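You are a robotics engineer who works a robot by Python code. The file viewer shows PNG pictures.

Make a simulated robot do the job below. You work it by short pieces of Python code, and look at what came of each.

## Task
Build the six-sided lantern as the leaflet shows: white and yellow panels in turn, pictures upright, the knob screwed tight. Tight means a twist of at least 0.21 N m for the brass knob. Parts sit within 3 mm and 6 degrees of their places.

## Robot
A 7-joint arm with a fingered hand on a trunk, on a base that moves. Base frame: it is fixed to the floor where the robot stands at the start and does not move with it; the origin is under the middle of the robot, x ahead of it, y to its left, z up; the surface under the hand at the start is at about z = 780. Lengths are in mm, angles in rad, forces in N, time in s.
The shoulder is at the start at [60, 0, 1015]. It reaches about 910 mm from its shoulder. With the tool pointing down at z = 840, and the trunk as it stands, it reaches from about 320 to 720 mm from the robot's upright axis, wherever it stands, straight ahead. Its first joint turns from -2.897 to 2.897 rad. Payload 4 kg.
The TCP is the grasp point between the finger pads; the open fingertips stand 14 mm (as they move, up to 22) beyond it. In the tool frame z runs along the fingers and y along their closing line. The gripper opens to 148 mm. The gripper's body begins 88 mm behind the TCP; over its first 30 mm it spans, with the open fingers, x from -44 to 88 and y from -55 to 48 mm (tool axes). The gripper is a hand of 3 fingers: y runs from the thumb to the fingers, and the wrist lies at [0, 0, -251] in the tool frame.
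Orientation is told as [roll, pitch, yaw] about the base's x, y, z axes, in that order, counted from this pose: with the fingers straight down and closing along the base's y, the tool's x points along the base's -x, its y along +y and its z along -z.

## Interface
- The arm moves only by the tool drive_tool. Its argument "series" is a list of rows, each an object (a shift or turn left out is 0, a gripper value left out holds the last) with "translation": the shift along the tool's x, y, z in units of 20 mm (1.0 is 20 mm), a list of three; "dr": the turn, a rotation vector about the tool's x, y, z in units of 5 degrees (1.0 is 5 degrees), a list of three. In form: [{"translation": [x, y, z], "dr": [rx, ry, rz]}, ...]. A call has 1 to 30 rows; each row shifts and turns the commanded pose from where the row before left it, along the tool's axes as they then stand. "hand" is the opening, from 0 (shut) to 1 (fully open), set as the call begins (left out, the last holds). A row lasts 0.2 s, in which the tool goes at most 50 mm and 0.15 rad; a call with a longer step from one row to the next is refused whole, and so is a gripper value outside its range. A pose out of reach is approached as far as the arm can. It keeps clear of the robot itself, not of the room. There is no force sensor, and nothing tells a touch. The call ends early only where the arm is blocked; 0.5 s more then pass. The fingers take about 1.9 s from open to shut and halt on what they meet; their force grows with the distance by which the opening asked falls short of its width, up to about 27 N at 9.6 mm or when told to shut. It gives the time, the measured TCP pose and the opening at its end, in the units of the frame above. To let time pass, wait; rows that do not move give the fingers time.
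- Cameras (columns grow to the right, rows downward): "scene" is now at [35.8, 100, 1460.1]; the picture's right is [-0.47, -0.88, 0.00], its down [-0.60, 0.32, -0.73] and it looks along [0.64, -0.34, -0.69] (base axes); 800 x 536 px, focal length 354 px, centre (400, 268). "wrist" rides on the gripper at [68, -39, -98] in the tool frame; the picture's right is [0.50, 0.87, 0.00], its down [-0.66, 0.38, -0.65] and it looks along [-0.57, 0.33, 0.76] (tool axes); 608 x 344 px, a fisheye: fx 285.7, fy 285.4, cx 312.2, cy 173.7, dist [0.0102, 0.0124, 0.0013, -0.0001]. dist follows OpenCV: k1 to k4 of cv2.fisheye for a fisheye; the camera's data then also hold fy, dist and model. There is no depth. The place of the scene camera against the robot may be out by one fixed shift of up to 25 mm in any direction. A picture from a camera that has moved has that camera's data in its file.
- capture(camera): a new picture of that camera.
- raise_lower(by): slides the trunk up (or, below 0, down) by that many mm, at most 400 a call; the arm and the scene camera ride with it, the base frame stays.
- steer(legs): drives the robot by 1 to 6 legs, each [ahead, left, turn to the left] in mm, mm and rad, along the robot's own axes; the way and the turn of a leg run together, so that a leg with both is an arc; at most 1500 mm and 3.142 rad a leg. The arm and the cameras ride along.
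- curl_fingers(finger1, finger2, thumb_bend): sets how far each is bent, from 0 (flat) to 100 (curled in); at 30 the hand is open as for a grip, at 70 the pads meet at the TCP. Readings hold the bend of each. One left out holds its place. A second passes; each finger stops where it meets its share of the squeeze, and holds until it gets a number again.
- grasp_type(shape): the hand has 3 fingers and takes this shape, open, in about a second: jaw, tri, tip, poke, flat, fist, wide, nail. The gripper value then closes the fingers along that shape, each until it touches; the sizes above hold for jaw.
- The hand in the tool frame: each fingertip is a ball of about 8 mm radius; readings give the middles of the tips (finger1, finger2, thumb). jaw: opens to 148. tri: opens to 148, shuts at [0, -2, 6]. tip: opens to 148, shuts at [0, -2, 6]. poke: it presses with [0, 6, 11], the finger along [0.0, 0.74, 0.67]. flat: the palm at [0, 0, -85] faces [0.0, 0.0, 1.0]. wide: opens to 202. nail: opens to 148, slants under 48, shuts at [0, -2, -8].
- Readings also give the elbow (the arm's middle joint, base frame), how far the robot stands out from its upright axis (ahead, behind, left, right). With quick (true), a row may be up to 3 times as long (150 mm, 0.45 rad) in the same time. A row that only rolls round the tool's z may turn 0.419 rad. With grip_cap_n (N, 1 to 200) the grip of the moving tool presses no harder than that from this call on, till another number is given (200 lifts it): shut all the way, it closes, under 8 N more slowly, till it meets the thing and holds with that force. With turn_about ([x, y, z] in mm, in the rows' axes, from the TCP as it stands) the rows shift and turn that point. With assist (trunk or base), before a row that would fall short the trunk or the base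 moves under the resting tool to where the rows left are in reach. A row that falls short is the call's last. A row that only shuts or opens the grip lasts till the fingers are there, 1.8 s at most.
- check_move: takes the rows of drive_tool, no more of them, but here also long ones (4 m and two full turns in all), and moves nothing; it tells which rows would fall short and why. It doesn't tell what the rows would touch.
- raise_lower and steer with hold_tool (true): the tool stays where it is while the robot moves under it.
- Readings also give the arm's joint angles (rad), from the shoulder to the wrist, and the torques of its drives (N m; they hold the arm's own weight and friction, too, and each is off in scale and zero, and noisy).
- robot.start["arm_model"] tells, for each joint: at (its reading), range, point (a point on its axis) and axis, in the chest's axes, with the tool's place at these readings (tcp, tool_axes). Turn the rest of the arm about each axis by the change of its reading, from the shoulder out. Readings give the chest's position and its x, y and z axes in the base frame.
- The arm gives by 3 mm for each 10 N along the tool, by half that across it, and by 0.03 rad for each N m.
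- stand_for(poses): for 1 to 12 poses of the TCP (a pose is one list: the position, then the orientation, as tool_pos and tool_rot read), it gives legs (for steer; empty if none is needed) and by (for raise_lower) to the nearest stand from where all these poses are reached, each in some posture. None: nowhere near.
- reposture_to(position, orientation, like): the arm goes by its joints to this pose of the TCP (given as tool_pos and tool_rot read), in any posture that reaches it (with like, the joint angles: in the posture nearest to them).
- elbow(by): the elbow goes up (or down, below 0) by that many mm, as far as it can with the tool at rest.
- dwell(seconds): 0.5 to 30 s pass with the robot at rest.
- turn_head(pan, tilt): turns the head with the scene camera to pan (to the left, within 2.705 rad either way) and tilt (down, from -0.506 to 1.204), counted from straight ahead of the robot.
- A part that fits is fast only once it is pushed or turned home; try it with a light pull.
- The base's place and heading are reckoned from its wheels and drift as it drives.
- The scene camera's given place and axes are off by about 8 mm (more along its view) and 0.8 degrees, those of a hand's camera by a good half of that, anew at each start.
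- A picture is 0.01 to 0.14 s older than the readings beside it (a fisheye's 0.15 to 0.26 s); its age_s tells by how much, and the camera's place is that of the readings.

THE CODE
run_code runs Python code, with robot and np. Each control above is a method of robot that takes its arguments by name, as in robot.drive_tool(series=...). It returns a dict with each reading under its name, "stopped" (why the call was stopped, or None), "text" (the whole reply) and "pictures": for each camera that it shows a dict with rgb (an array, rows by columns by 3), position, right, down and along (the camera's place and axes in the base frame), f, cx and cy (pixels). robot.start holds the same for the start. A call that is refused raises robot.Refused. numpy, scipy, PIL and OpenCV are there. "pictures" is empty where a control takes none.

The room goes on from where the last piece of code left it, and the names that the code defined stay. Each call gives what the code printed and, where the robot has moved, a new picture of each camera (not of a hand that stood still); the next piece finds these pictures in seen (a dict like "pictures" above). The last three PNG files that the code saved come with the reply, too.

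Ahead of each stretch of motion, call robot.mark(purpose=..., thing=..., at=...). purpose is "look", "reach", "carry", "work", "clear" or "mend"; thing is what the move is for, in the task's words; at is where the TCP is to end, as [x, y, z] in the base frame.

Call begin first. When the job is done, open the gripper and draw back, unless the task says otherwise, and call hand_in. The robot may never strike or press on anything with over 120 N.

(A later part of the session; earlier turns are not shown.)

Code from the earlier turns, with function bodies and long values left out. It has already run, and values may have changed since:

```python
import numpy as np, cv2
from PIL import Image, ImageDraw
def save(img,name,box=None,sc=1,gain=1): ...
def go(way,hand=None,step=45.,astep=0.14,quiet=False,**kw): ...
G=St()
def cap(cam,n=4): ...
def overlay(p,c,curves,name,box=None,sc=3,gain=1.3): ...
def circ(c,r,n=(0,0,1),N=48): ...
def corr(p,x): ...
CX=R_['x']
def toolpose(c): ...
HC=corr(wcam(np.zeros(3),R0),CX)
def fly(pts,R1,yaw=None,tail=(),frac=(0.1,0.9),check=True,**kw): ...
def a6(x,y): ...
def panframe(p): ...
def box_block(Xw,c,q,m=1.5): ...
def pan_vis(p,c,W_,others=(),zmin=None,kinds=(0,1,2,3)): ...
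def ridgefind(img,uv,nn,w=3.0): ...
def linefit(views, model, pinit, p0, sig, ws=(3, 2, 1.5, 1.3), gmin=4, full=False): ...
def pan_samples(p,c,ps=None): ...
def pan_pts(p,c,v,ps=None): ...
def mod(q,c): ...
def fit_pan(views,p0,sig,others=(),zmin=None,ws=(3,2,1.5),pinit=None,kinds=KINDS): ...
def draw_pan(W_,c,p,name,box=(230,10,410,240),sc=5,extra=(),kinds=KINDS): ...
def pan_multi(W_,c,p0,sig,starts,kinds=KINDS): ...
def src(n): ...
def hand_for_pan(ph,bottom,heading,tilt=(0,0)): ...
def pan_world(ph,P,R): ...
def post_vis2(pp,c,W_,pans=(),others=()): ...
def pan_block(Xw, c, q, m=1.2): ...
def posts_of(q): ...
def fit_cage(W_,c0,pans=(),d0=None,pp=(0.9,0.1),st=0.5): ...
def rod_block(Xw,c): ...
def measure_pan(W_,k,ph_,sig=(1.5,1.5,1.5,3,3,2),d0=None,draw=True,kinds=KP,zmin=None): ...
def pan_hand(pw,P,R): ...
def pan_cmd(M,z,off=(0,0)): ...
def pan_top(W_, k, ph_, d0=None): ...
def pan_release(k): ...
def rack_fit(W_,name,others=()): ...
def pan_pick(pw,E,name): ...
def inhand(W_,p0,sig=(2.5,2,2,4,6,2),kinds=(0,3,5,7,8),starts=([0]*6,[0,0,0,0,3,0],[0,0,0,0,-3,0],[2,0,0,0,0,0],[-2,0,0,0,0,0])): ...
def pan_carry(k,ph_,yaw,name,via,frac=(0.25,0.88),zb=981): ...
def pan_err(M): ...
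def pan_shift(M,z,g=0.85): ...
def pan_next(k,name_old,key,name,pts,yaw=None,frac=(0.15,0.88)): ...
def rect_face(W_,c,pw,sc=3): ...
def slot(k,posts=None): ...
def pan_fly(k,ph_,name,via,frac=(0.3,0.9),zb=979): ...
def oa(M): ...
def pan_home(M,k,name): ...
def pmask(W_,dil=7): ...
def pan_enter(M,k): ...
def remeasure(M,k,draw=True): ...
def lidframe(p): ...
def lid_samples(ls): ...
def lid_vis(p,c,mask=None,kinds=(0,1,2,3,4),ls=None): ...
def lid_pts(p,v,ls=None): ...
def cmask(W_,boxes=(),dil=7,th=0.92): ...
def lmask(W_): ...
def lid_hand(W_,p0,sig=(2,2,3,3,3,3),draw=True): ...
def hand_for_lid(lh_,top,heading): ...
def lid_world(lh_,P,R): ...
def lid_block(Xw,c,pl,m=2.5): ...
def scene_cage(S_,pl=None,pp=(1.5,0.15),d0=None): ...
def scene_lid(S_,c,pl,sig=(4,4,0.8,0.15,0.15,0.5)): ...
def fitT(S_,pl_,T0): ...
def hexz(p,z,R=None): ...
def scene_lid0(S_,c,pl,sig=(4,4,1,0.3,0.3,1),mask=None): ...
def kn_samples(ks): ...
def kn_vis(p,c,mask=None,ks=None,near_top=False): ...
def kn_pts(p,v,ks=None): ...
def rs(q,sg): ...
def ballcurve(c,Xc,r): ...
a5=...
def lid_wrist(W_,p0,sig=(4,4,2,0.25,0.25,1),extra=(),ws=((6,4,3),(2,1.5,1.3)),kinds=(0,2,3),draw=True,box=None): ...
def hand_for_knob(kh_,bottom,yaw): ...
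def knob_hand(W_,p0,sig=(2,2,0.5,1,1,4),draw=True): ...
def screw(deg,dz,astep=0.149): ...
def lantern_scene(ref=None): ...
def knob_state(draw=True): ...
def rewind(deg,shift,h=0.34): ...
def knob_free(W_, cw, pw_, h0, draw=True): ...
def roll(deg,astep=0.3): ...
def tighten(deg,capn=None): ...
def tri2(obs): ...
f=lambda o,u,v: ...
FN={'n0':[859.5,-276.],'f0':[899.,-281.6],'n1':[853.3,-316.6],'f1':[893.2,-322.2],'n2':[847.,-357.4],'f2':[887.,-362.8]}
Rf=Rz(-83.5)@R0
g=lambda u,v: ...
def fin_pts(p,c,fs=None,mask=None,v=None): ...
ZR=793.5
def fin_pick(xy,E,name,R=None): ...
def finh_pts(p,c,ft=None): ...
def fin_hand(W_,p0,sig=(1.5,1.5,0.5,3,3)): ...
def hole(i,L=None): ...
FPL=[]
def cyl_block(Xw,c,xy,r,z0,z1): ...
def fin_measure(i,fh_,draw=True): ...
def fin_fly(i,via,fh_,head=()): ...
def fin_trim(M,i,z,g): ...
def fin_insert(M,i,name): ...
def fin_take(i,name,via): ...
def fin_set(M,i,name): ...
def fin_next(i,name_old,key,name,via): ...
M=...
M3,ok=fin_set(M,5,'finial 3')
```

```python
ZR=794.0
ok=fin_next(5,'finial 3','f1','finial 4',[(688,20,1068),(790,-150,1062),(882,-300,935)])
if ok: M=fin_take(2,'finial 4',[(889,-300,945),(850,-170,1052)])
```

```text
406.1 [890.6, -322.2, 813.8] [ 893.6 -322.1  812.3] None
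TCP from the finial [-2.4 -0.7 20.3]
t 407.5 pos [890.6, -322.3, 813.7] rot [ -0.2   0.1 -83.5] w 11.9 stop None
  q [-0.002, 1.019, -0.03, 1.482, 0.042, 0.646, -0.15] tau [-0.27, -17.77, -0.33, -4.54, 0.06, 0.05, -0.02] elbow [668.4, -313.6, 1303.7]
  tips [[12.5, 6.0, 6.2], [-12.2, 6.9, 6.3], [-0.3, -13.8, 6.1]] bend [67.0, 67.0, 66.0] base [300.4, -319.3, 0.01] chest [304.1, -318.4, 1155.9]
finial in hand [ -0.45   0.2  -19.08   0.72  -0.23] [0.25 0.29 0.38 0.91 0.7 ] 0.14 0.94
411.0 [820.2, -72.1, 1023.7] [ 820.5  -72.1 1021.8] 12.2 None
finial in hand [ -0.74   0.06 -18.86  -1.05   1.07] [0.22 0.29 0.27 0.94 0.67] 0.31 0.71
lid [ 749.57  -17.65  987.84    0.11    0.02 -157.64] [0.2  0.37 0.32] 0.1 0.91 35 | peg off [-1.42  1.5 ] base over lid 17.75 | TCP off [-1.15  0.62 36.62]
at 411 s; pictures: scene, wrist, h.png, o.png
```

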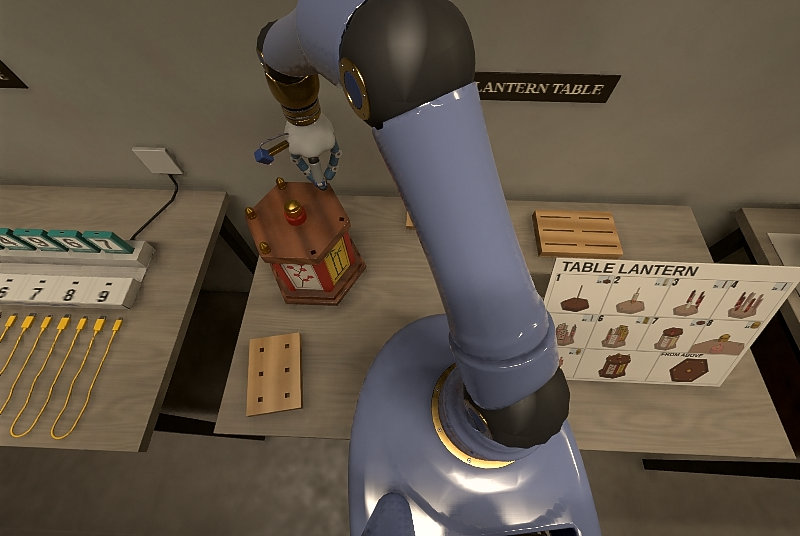

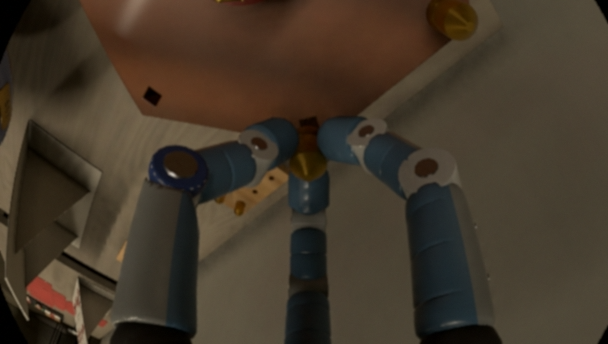

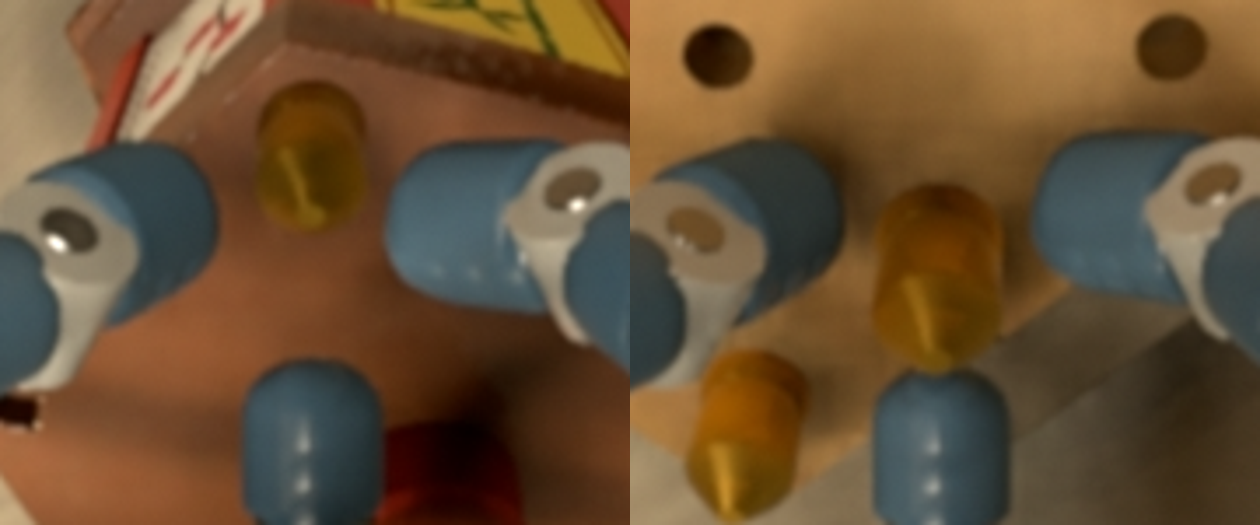

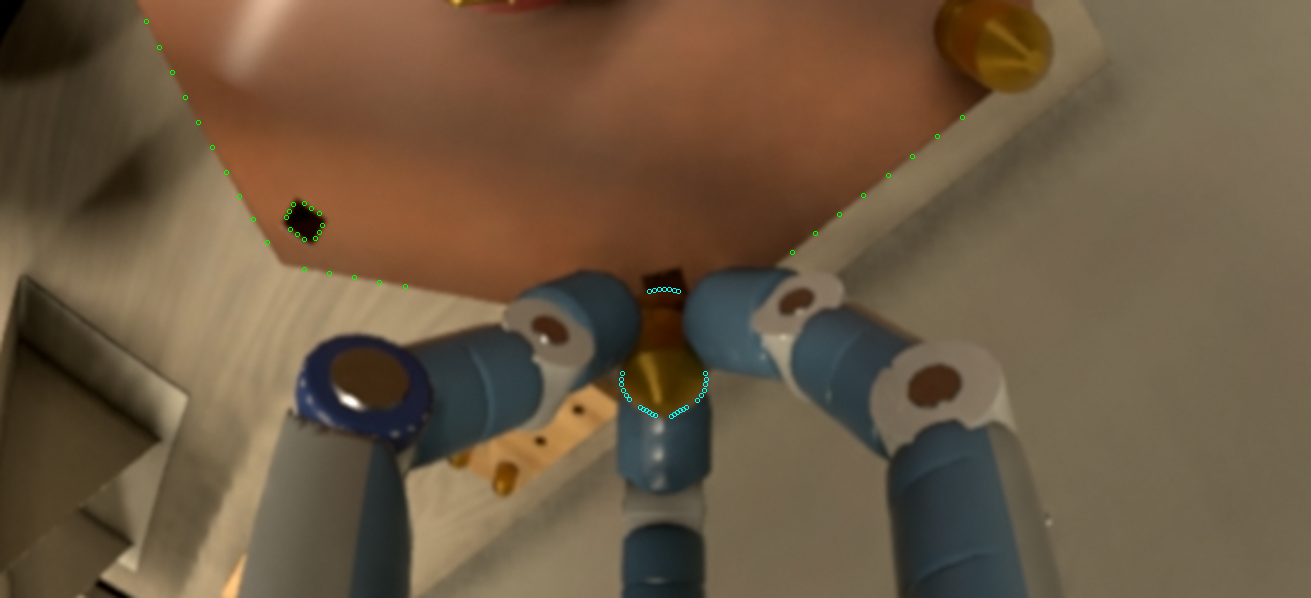

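```python
M3,ok=fin_set(M,2,'finial 4');print(ok,G.r['gripper_width'],G.r['fingertips'])
```

```text
finial in hand [ -0.67  -0.19 -18.65  -1.48   0.31] [0.23 0.28 0.27 0.96 0.68] 0.29 0.68
lid [ 748.51  -18.35  985.01    0.06   -0.02 -157.51] [0.2  0.37 0.31] 0.09 0.91 35 | peg off [-1.44 -0.42] base over lid 15.30 | TCP off [-0.87 -1.06 33.94]
finial in hand [ -0.79  -0.15 -18.44  -1.04   0.13] [0.23 0.28 0.27 0.92 0.66] 0.28 0.71
lid [ 750.08  -16.96  986.5     0.08   -0.02 -157.7 ] [0.21 0.36 0.3 ] 0.11 0.91 35 | peg off [-0.55  0.2 ] base over lid 11.36 | TCP off [-0.09 -0.56 29.79]
half [822.3, -71.5, 1008.9] [-0.7 -0.3  0.7]
home [820.6, -72.2, 1007.1] [-0.5 -0.8 10.5]
finial in hand [ -0.11   0.01 -18.13  -0.51   0.1 ] [0.22 0.28 0.27 0.91 0.66] 0.2 0.74
lid [ 749.16  -17.07  988.21    0.07   -0.02 -157.72] [0.22 0.43 0.31] 0.08 0.91 33 | peg off [0.26 0.42] base over lid 1.11 | TCP off [ 0.36  0.26 19.24]
True 12.5 [[9.9, 6.1, 4.9], [-9.9, 6.0, 4.7], [-0.1, -12.7, 5.7]]
at 413 s; pictures: scene, wrist, o.png
```

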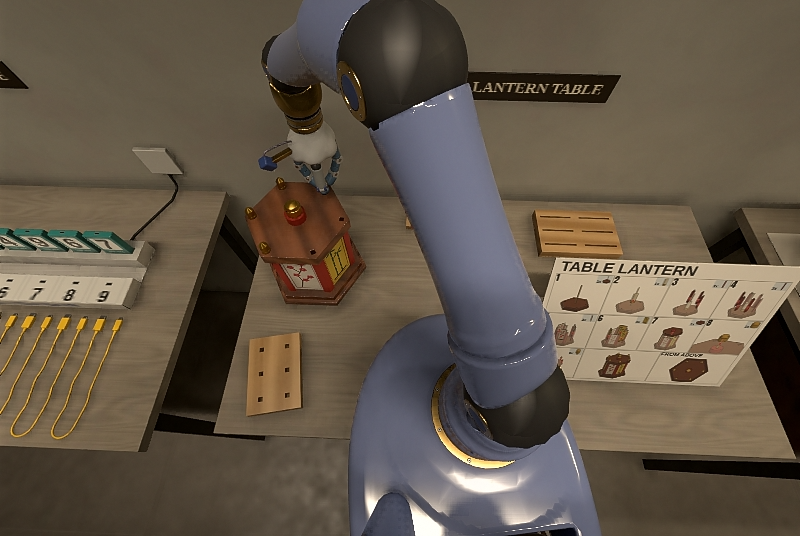

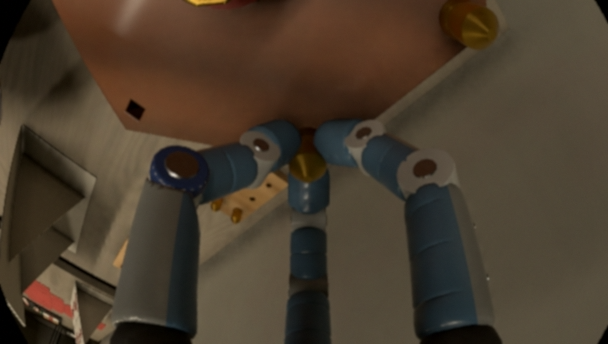

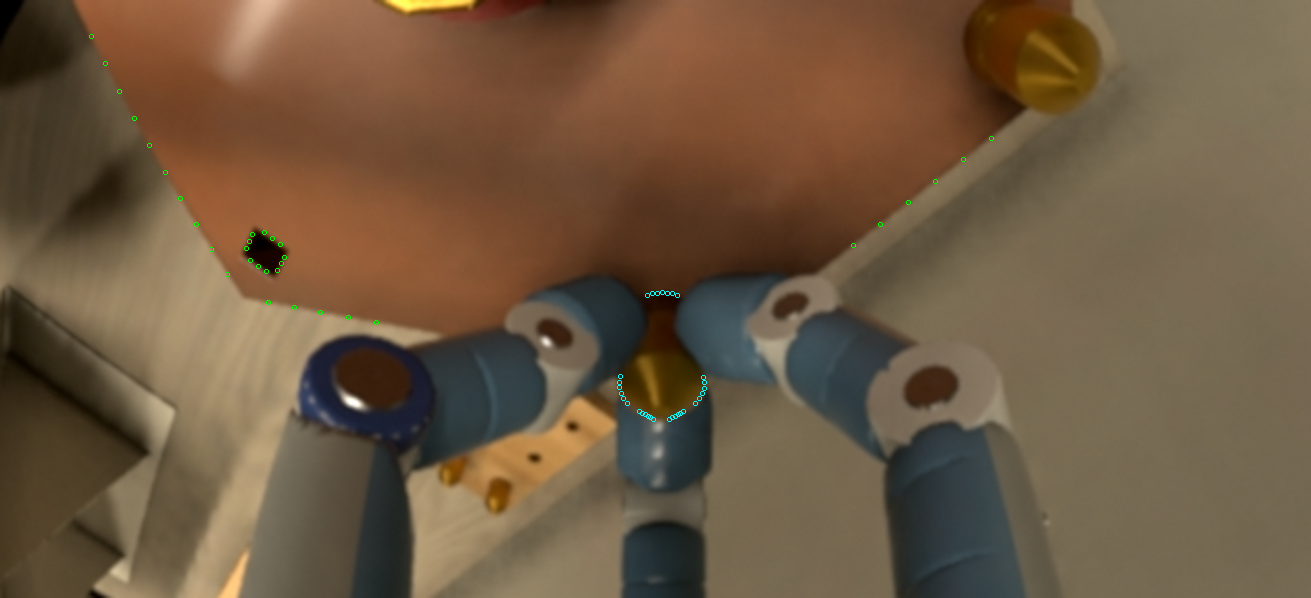

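```python
ok=fin_next(2,'finial 4','n2','finial 5',[(824,-90,1052),(838,-200,1020),(846,-335,925)])
if ok: M=fin_take(0,'finial 5',[(835,-330,945),(745,-190,1056),(680,-80,1064)])
```

```text
417.5 [847.2, -356.9, 813.0] [ 847.4 -357.3  812.3] None
TCP from the finial [ 0.2  0.  19.2]
t 418.8 pos [847.0, -357.0, 813.2] rot [ -0.2   0.1 -83.5] w 13.7 stop None
  q [0.077, 0.934, -0.019, 1.686, 0.033, 0.527, -0.22] tau [-0.18, -16.38, -0.3, -4.15, 0.06, -0.02, -0.04] elbow [655.1, -337.4, 1329.9]
  tips [[12.1, 7.5, 6.1], [-12.8, 7.0, 4.8], [0.5, -13.7, 6.5]] bend [67.0, 67.0, 66.0] base [300.4, -319.3, 0.01] chest [303.7, -318.1, 1155.3]
finial in hand [ -0.95  -0.28 -18.8    0.94  -1.64] [0.25 0.29 0.38 0.9  0.66] 0.12 0.9
422.8 [666.6, -51.8, 1023.0] [ 666.5  -52.1 1021.5] 15.0 None
finial in hand [ -0.51  -0.51 -18.61  -1.24  -0.25] [0.23 0.28 0.27 0.91 0.71] 0.32 0.68
lid [ 748.74  -18.05  987.5     0.18    0.18 -157.66] [0.11 0.11 0.14] 0.12 0.85 54 | peg off [-0.2   0.92] base over lid 16.45 | TCP off [ 0.61  0.52 35.05]
at 423 s; pictures: scene, wrist, h.png, o.png
```

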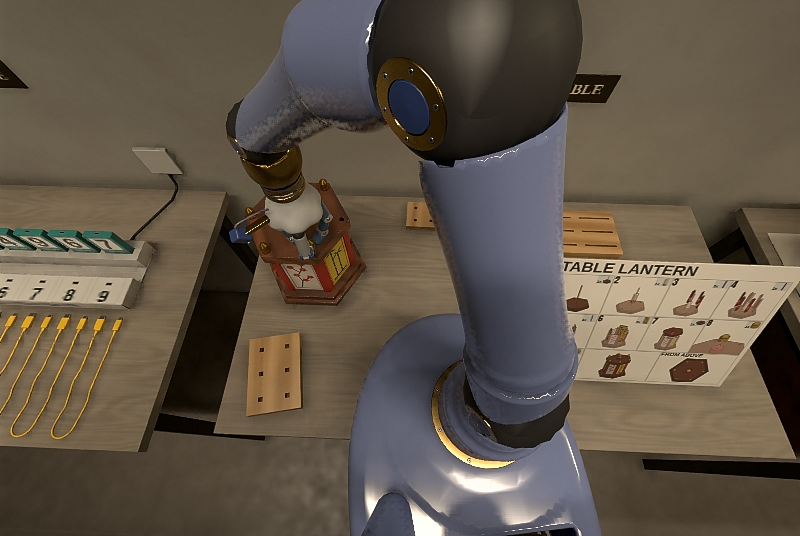

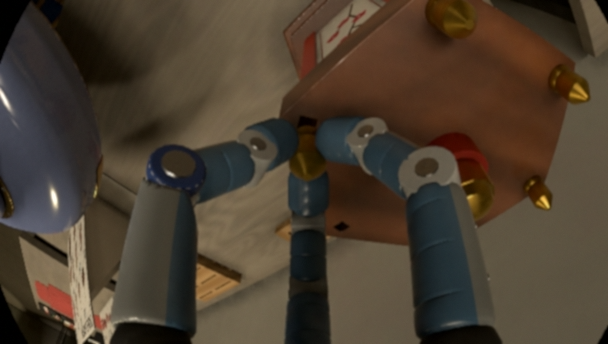

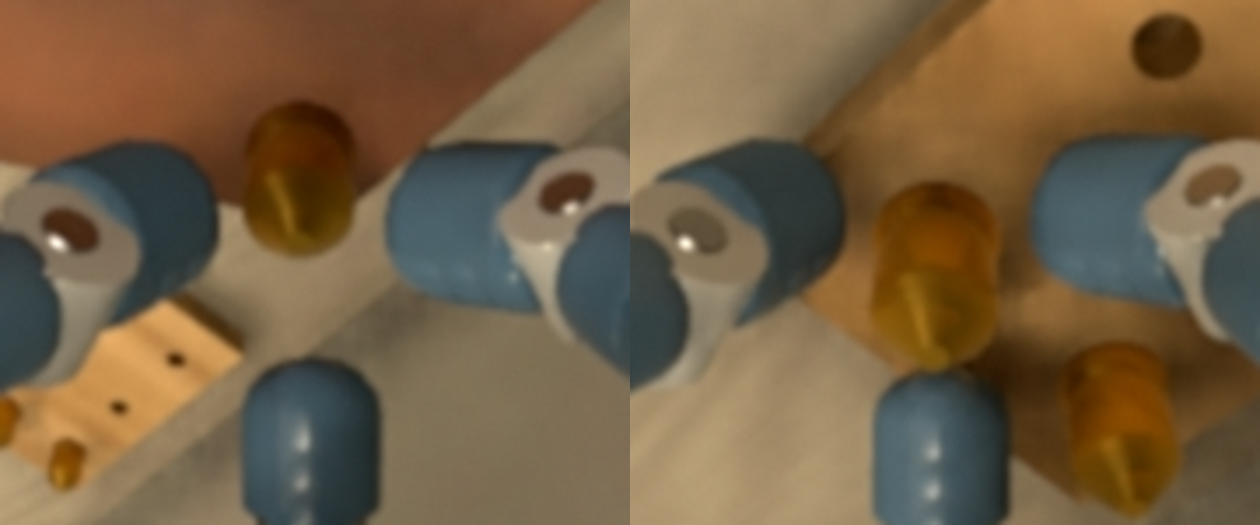

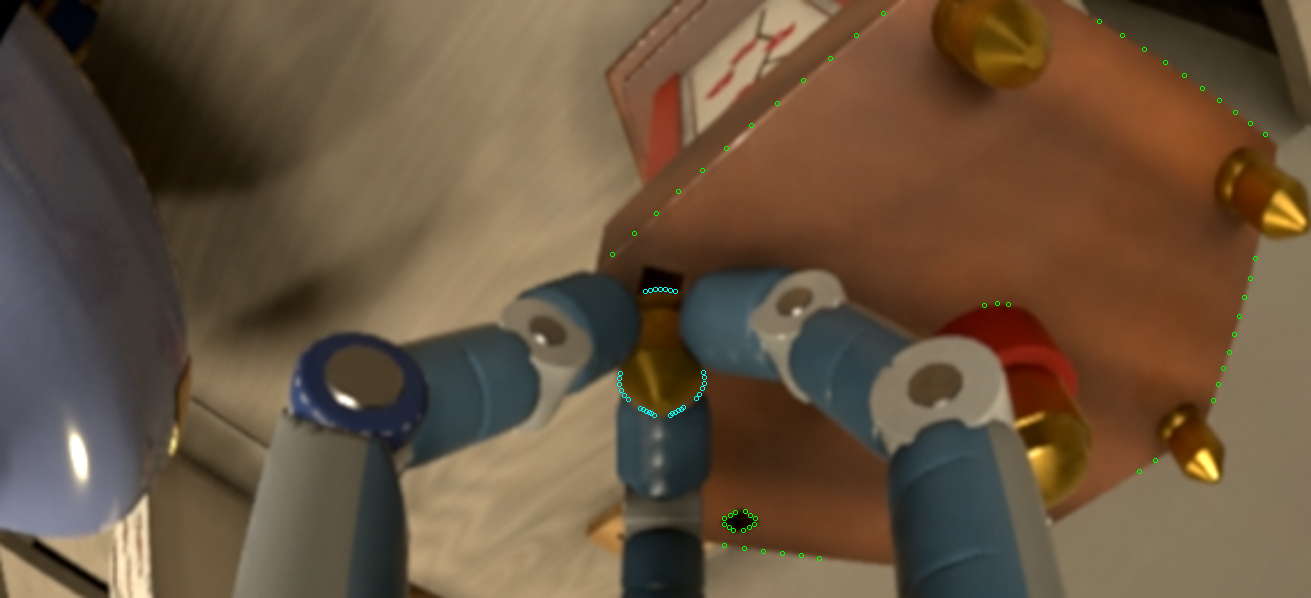

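```python
M3,ok=fin_set(M,0,'finial 5');print(ok,G.r['gripper_width'],G.r['fingertips'])
```

```text
finial in hand [ -0.61  -0.55 -18.38  -1.25  -0.42] [0.23 0.28 0.27 0.9  0.69] 0.24 0.77
lid [ 748.9   -17.17  986.09    0.13    0.11 -157.65] [0.11 0.11 0.14] 0.13 0.89 53 | peg off [-0.38  0.35] base over lid 15.53 | TCP off [ 0.49 -0.14 33.91]
half [665.4, -50.7, 1009.8] [ 1.   0.7 -0.9]
home [666.5, -49.8, 1006.7] [1.6 0.3 7.5]
finial in hand [  0.55  -0.03 -18.07  -1.36  -0.24] [0.22 0.28 0.28 0.92 0.69] 0.17 0.74
lid [ 748.54  -16.48  988.56    0.09    0.02 -157.57] [0.12 0.12 0.13] 0.1 0.96 49 | peg off [-0.19 -0.24] base over lid 0.70 | TCP off [-0.03  0.33 18.78]
True 14.2 [[10.7, 4.9, 4.7], [-11.4, 5.9, 4.6], [-0.1, -11.8, 5.1]]
at 425 s; pictures: scene, wrist, o.png
```

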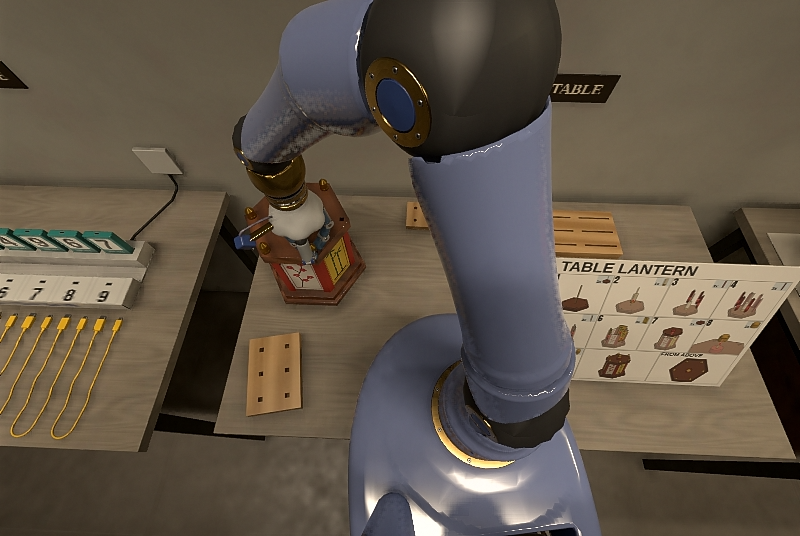

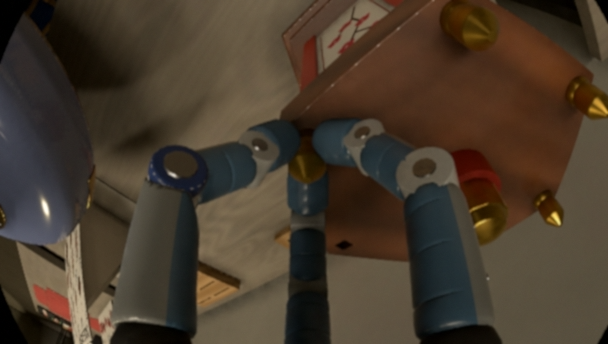

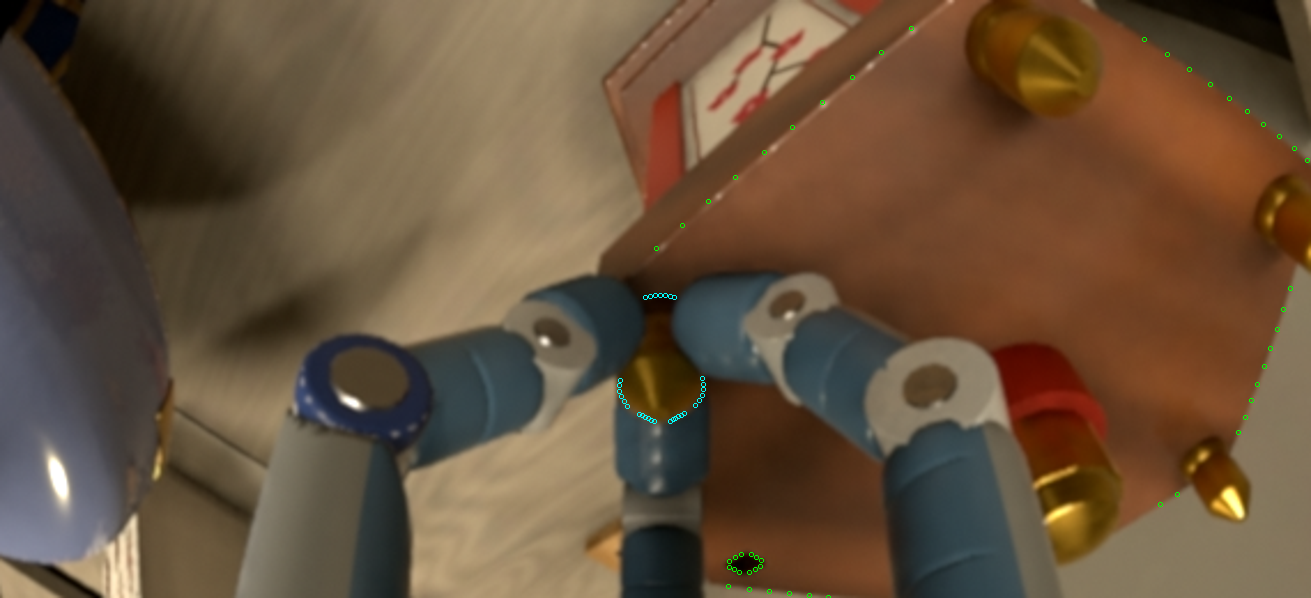

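```python
ok=fin_next(0,'finial 5','f2','finial 6',[(675,-70,1054),(770,-215,1030),(875,-345,925)])
if ok: M=fin_take(1,'finial 6',[(875,-340,945),(785,-200,1054)])
```

```text
430.0 [885.3, -362.5, 814.5] [ 887.4 -362.7  812.3] None
TCP from the finial [-1.7 -0.8 20.9]
t 431.3 pos [885.3, -362.4, 814.6] rot [ -0.2   0.1 -83.5] w 13.5 stop None
  q [0.075, 1.009, -0.031, 1.499, 0.045, 0.637, -0.23] tau [-0.25, -17.8, -0.36, -4.48, 0.07, 0.01, -0.02] elbow [665.6, -336.1, 1305.4]
  tips [[10.6, 7.4, 6.1], [-12.9, 7.7, 4.8], [0.3, -13.3, 4.6]] bend [68.0, 67.0, 66.0] base [300.4, -319.3, 0.01] chest [303.7, -318.1, 1155.0]
finial in hand [  0.53   0.34 -19.86  -0.63   0.  ] [0.25 0.28 0.38 0.88 0.7 ] 0.13 0.87
435.0 [736.1, -104.2, 1021.3] [ 737.1 -105.5 1022.6] 13.3 None
finial in hand [  0.11   0.18 -19.61  -2.5    1.87] [0.23 0.29 0.28 0.91 0.74] 0.23 0.61
lid [ 748.84  -16.77  987.16   -0.03    0.19 -157.32] [0.22 0.19 0.14] 0.08 0.96 26 | peg off [-1.98  1.47] base over lid 15.33 | TCP off [-1.75  1.36 34.94]
at 435 s; pictures: scene, wrist, h.png, o.png
```

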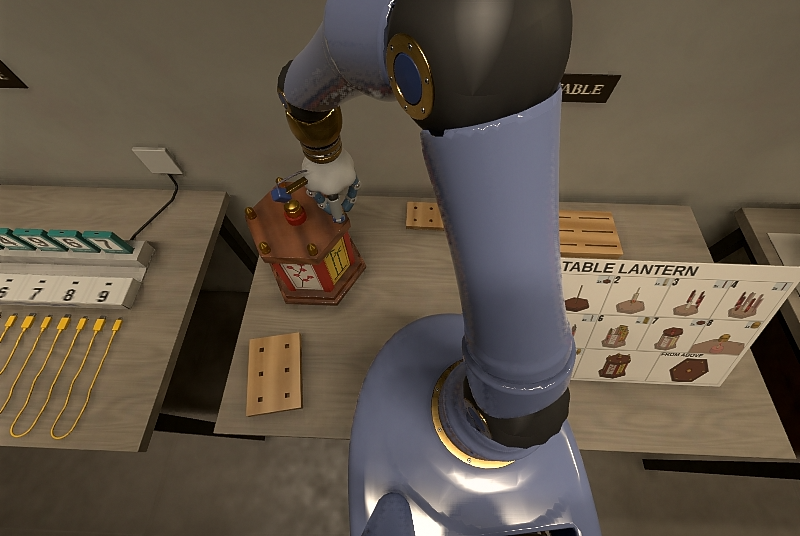

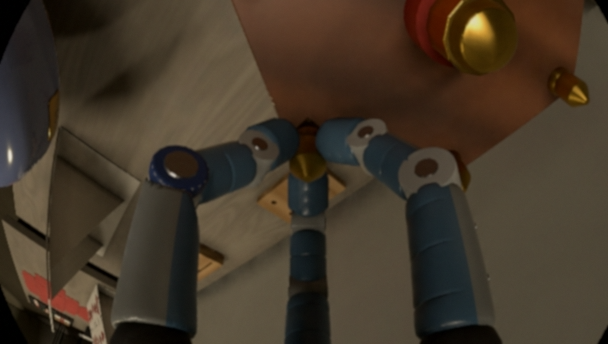

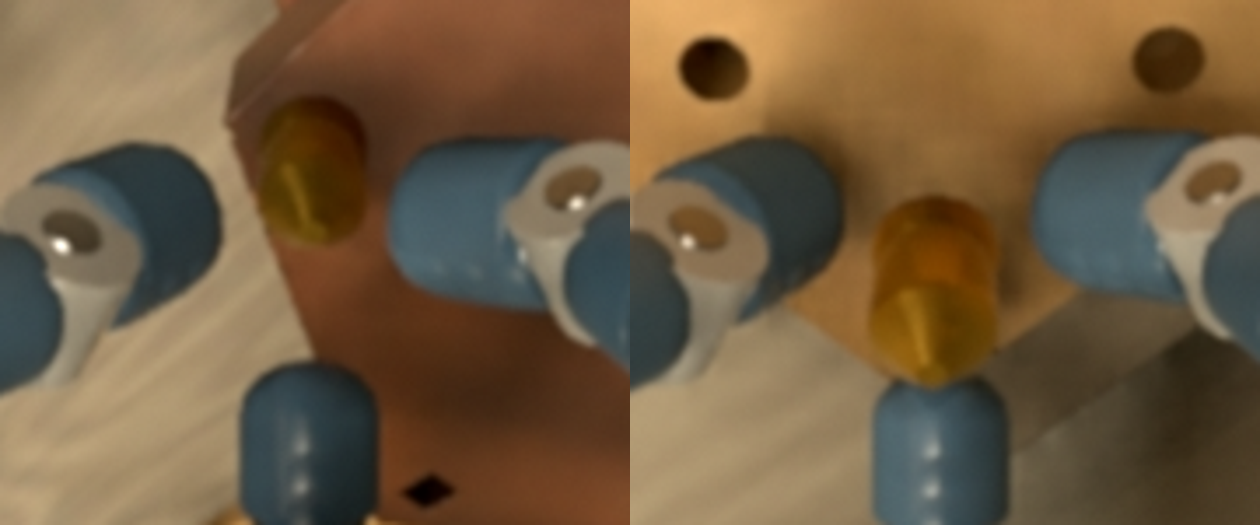

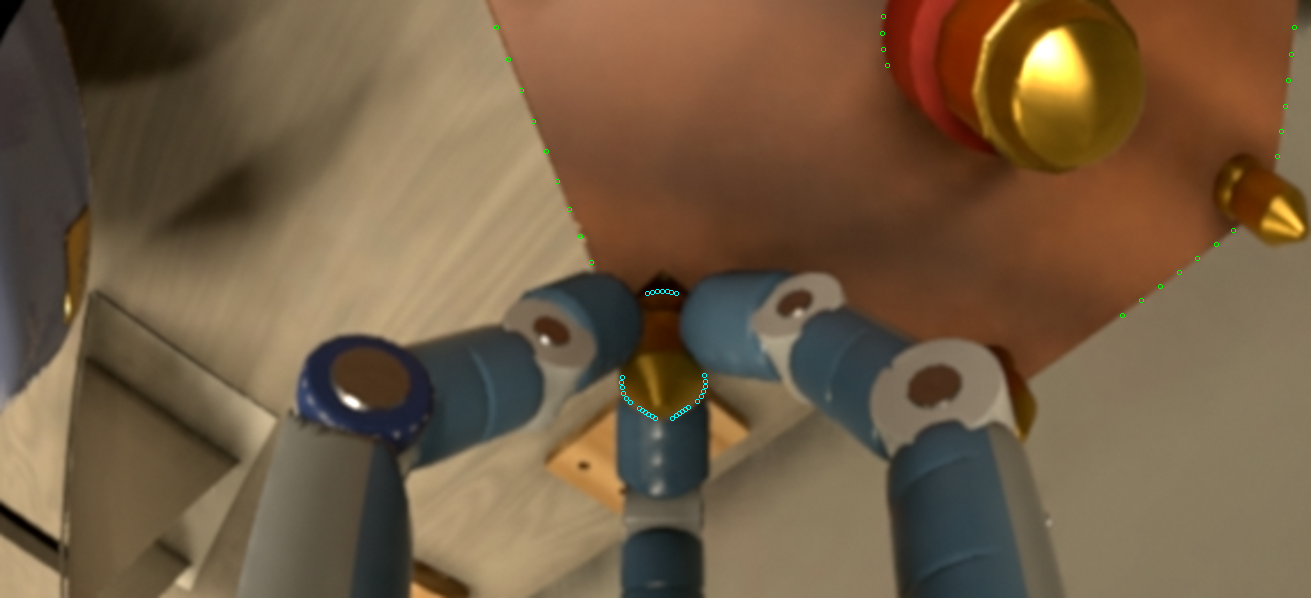

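```python
M3,ok=fin_set(M,1,'finial 6');print(ok,G.r['gripper_width'],G.r['fingertips'])
```

```text
finial in hand [  0.14  -0.28 -19.37  -2.81   1.26] [0.23 0.28 0.27 0.93 0.71] 0.33 0.71
lid [ 749.51  -18.26  988.05   -0.08    0.16 -157.35] [0.26 0.2  0.15] 0.11 1.0 25 | peg off [-1.39 -0.01] base over lid 14.78 | TCP off [-0.67  0.01 34.15]
finial in hand [  0.19  -0.37 -19.25  -2.92   0.84] [0.23 0.27 0.27 0.93 0.7 ] 0.29 0.74
lid [ 750.08  -16.21  986.42   -0.09    0.21 -157.34] [0.25 0.2  0.14] 0.12 0.96 25 | peg off [-0.47 -0.53] base over lid 13.15 | TCP off [ 0.35 -0.36 32.4 ]
half [738.8, -104.7, 1010.2] [ 0.4  1.2 -0.9]
home [736.9, -104.4, 1007.0] [1.4 1.1 6.2]
finial in hand [  0.77  -0.2  -19.06  -2.35  -0.07] [0.23 0.27 0.27 0.89 0.69] 0.23 0.68
lid [ 748.61  -17.1   988.23    0.02    0.15 -157.29] [0.2  0.15 0.12] 0.1 0.96 27 | peg off [-0.79  0.34] base over lid 0.52 | TCP off [-0.34  1.14 19.58]
True 13.1 [[10.5, 5.6, 4.7], [-10.1, 5.5, 5.8], [0.0, -12.4, 5.4]]
at 438 s; pictures: scene, wrist, o.png
```

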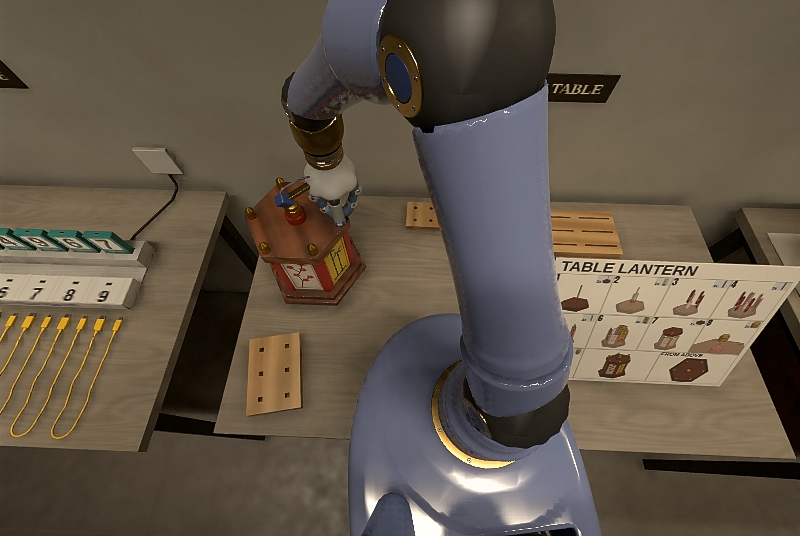

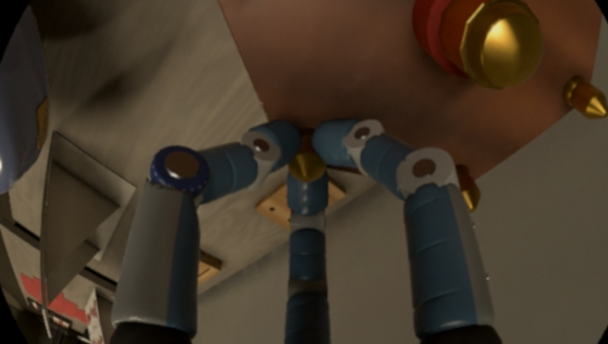

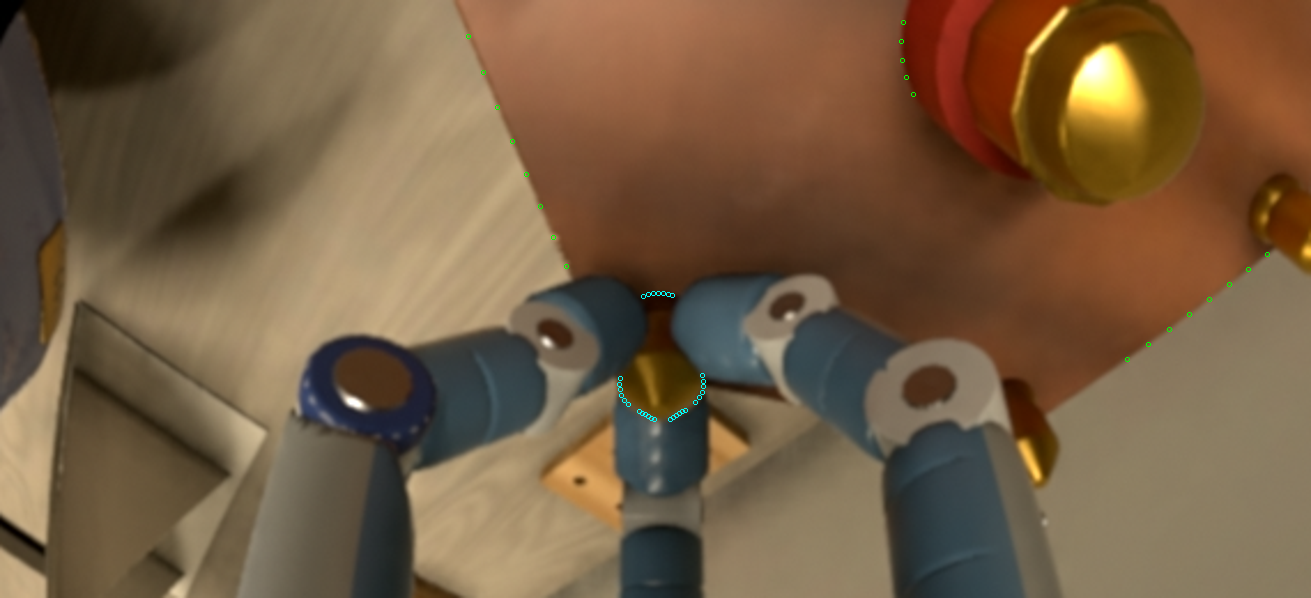

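```python
Wl=fin_next(1,'finial 6',None,None,None)
robot.mark(purpose='clear',thing='lantern',at=[690.,-290.,1100.])
r=fly([(733,-125,1075),(690,-290,1100)],Rf,hand=0.7)
SE=cap('scene',8);aa=scene_lid0(SE,corr(SE,CX),a5,(6,6,0.5,0.2,0.2,4));print((aa-a5).round(2))
cE=corr(SE,CX);cv=[]
for i in range(6):
    h=hole(i,aa);cv+=[circ(h,8.8),[h+[0,0,27.8]]]
a=np.array(overlay(SE,cE,[],None,(232,165,377,315),5,1.3));b=np.array(overlay(SE,cE,cv,None,(232,165,377,315),5,1.3))
Image.fromarray(np.hstack([a,b])).save('o.png')
```

```text
t 440.5 pos [689.5, -289.4, 1101.2] rot [ -0.1   0.1 -83.4] w 103.1 stop None
  q [-0.173, -0.009, -0.099, 2.136, 0.003, 1.016, -0.033] tau [-0.61, -6.63, 0.02, -5.77, 0.03, 0.05, -0.01] elbow [393.8, -315.6, 1495.9]
  tips [[51.1, 29.8, 6.0], [-51.0, 29.7, 5.6], [-0.2, -58.6, 5.7]] bend [42.0, 42.0, 43.0] base [300.4, -319.3, 0.01] chest [304.2, -318.4, 1155.6]
  err [-0.5  0.6  1.2] [0.1  0.13 0.13]
scene lid [ 749.34  -15.84  986.86   -0.2     0.04 -157.81] [0.32 0.16 0.42 0.14 0.12 0.17] 0.2 0.58
[-0.47  0.38 -0.06 -0.01  0.05 -0.31]
at 440 s; pictures: scene, wrist, h.png, o.png
```

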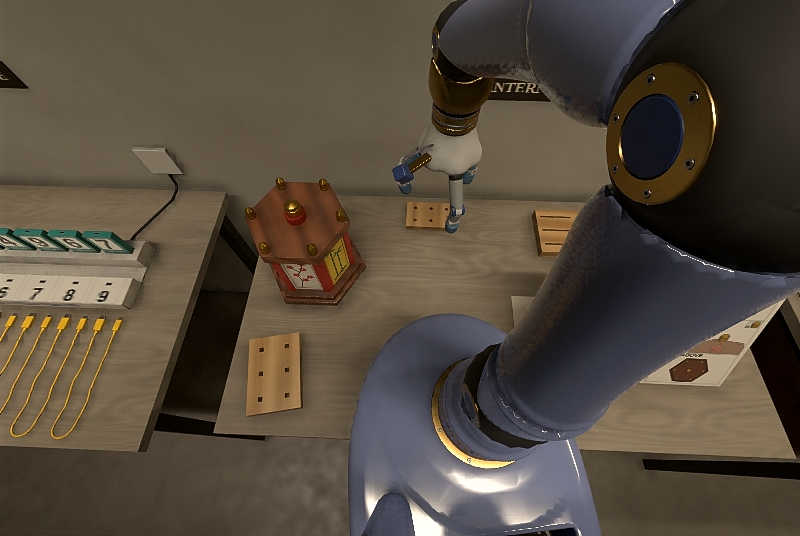

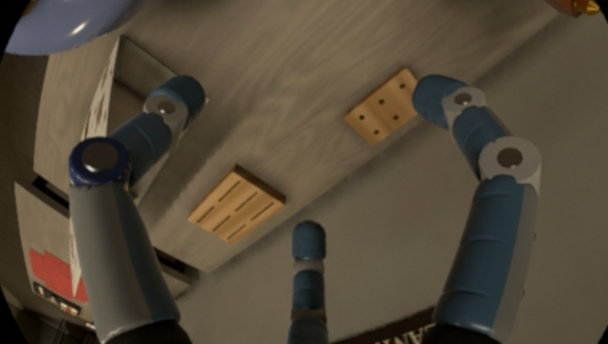

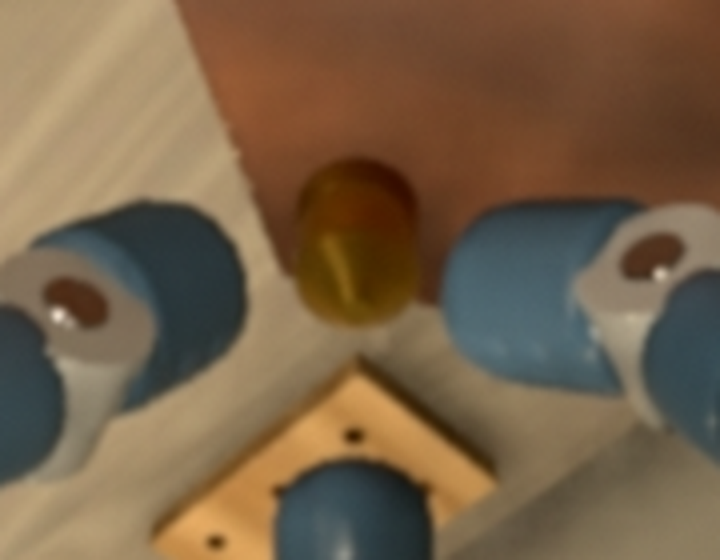

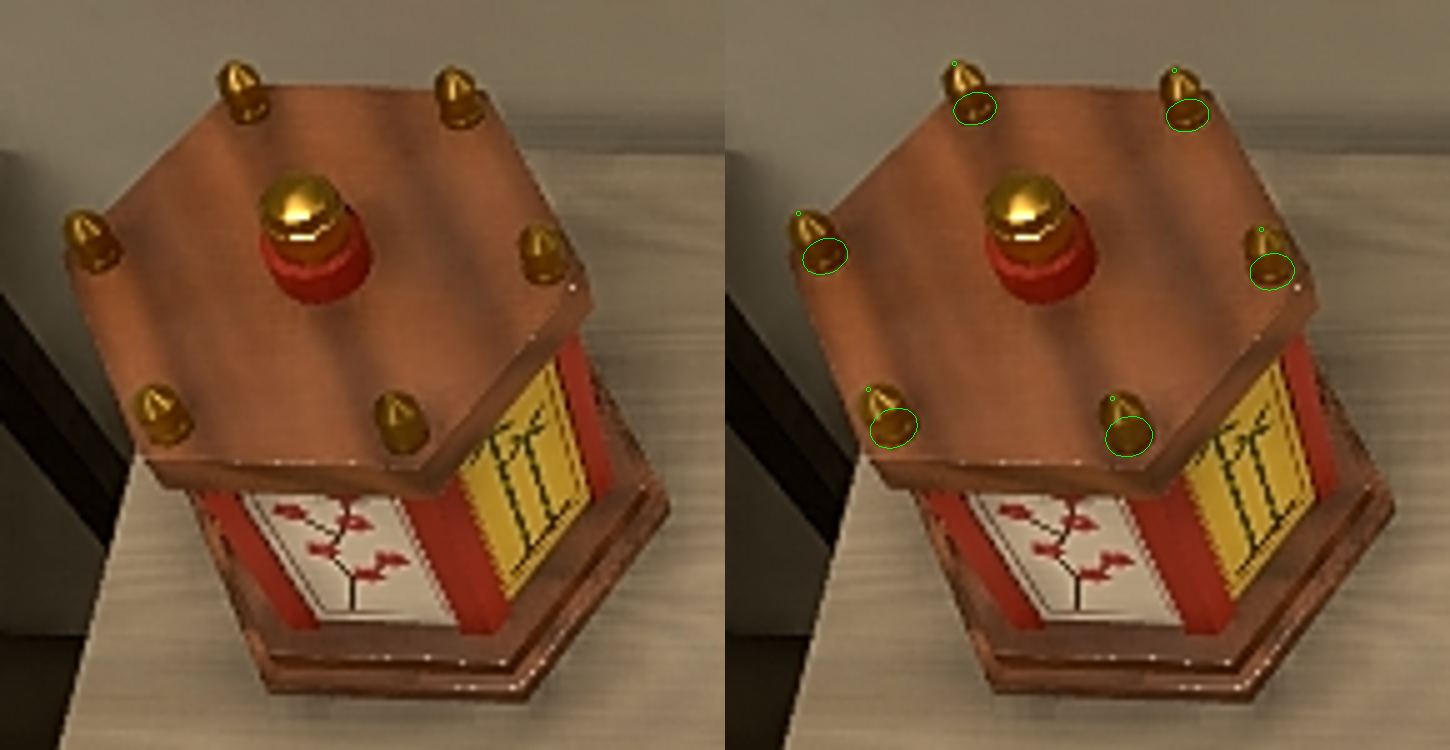

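Request:
hand_in()

```text
Handed in.
```

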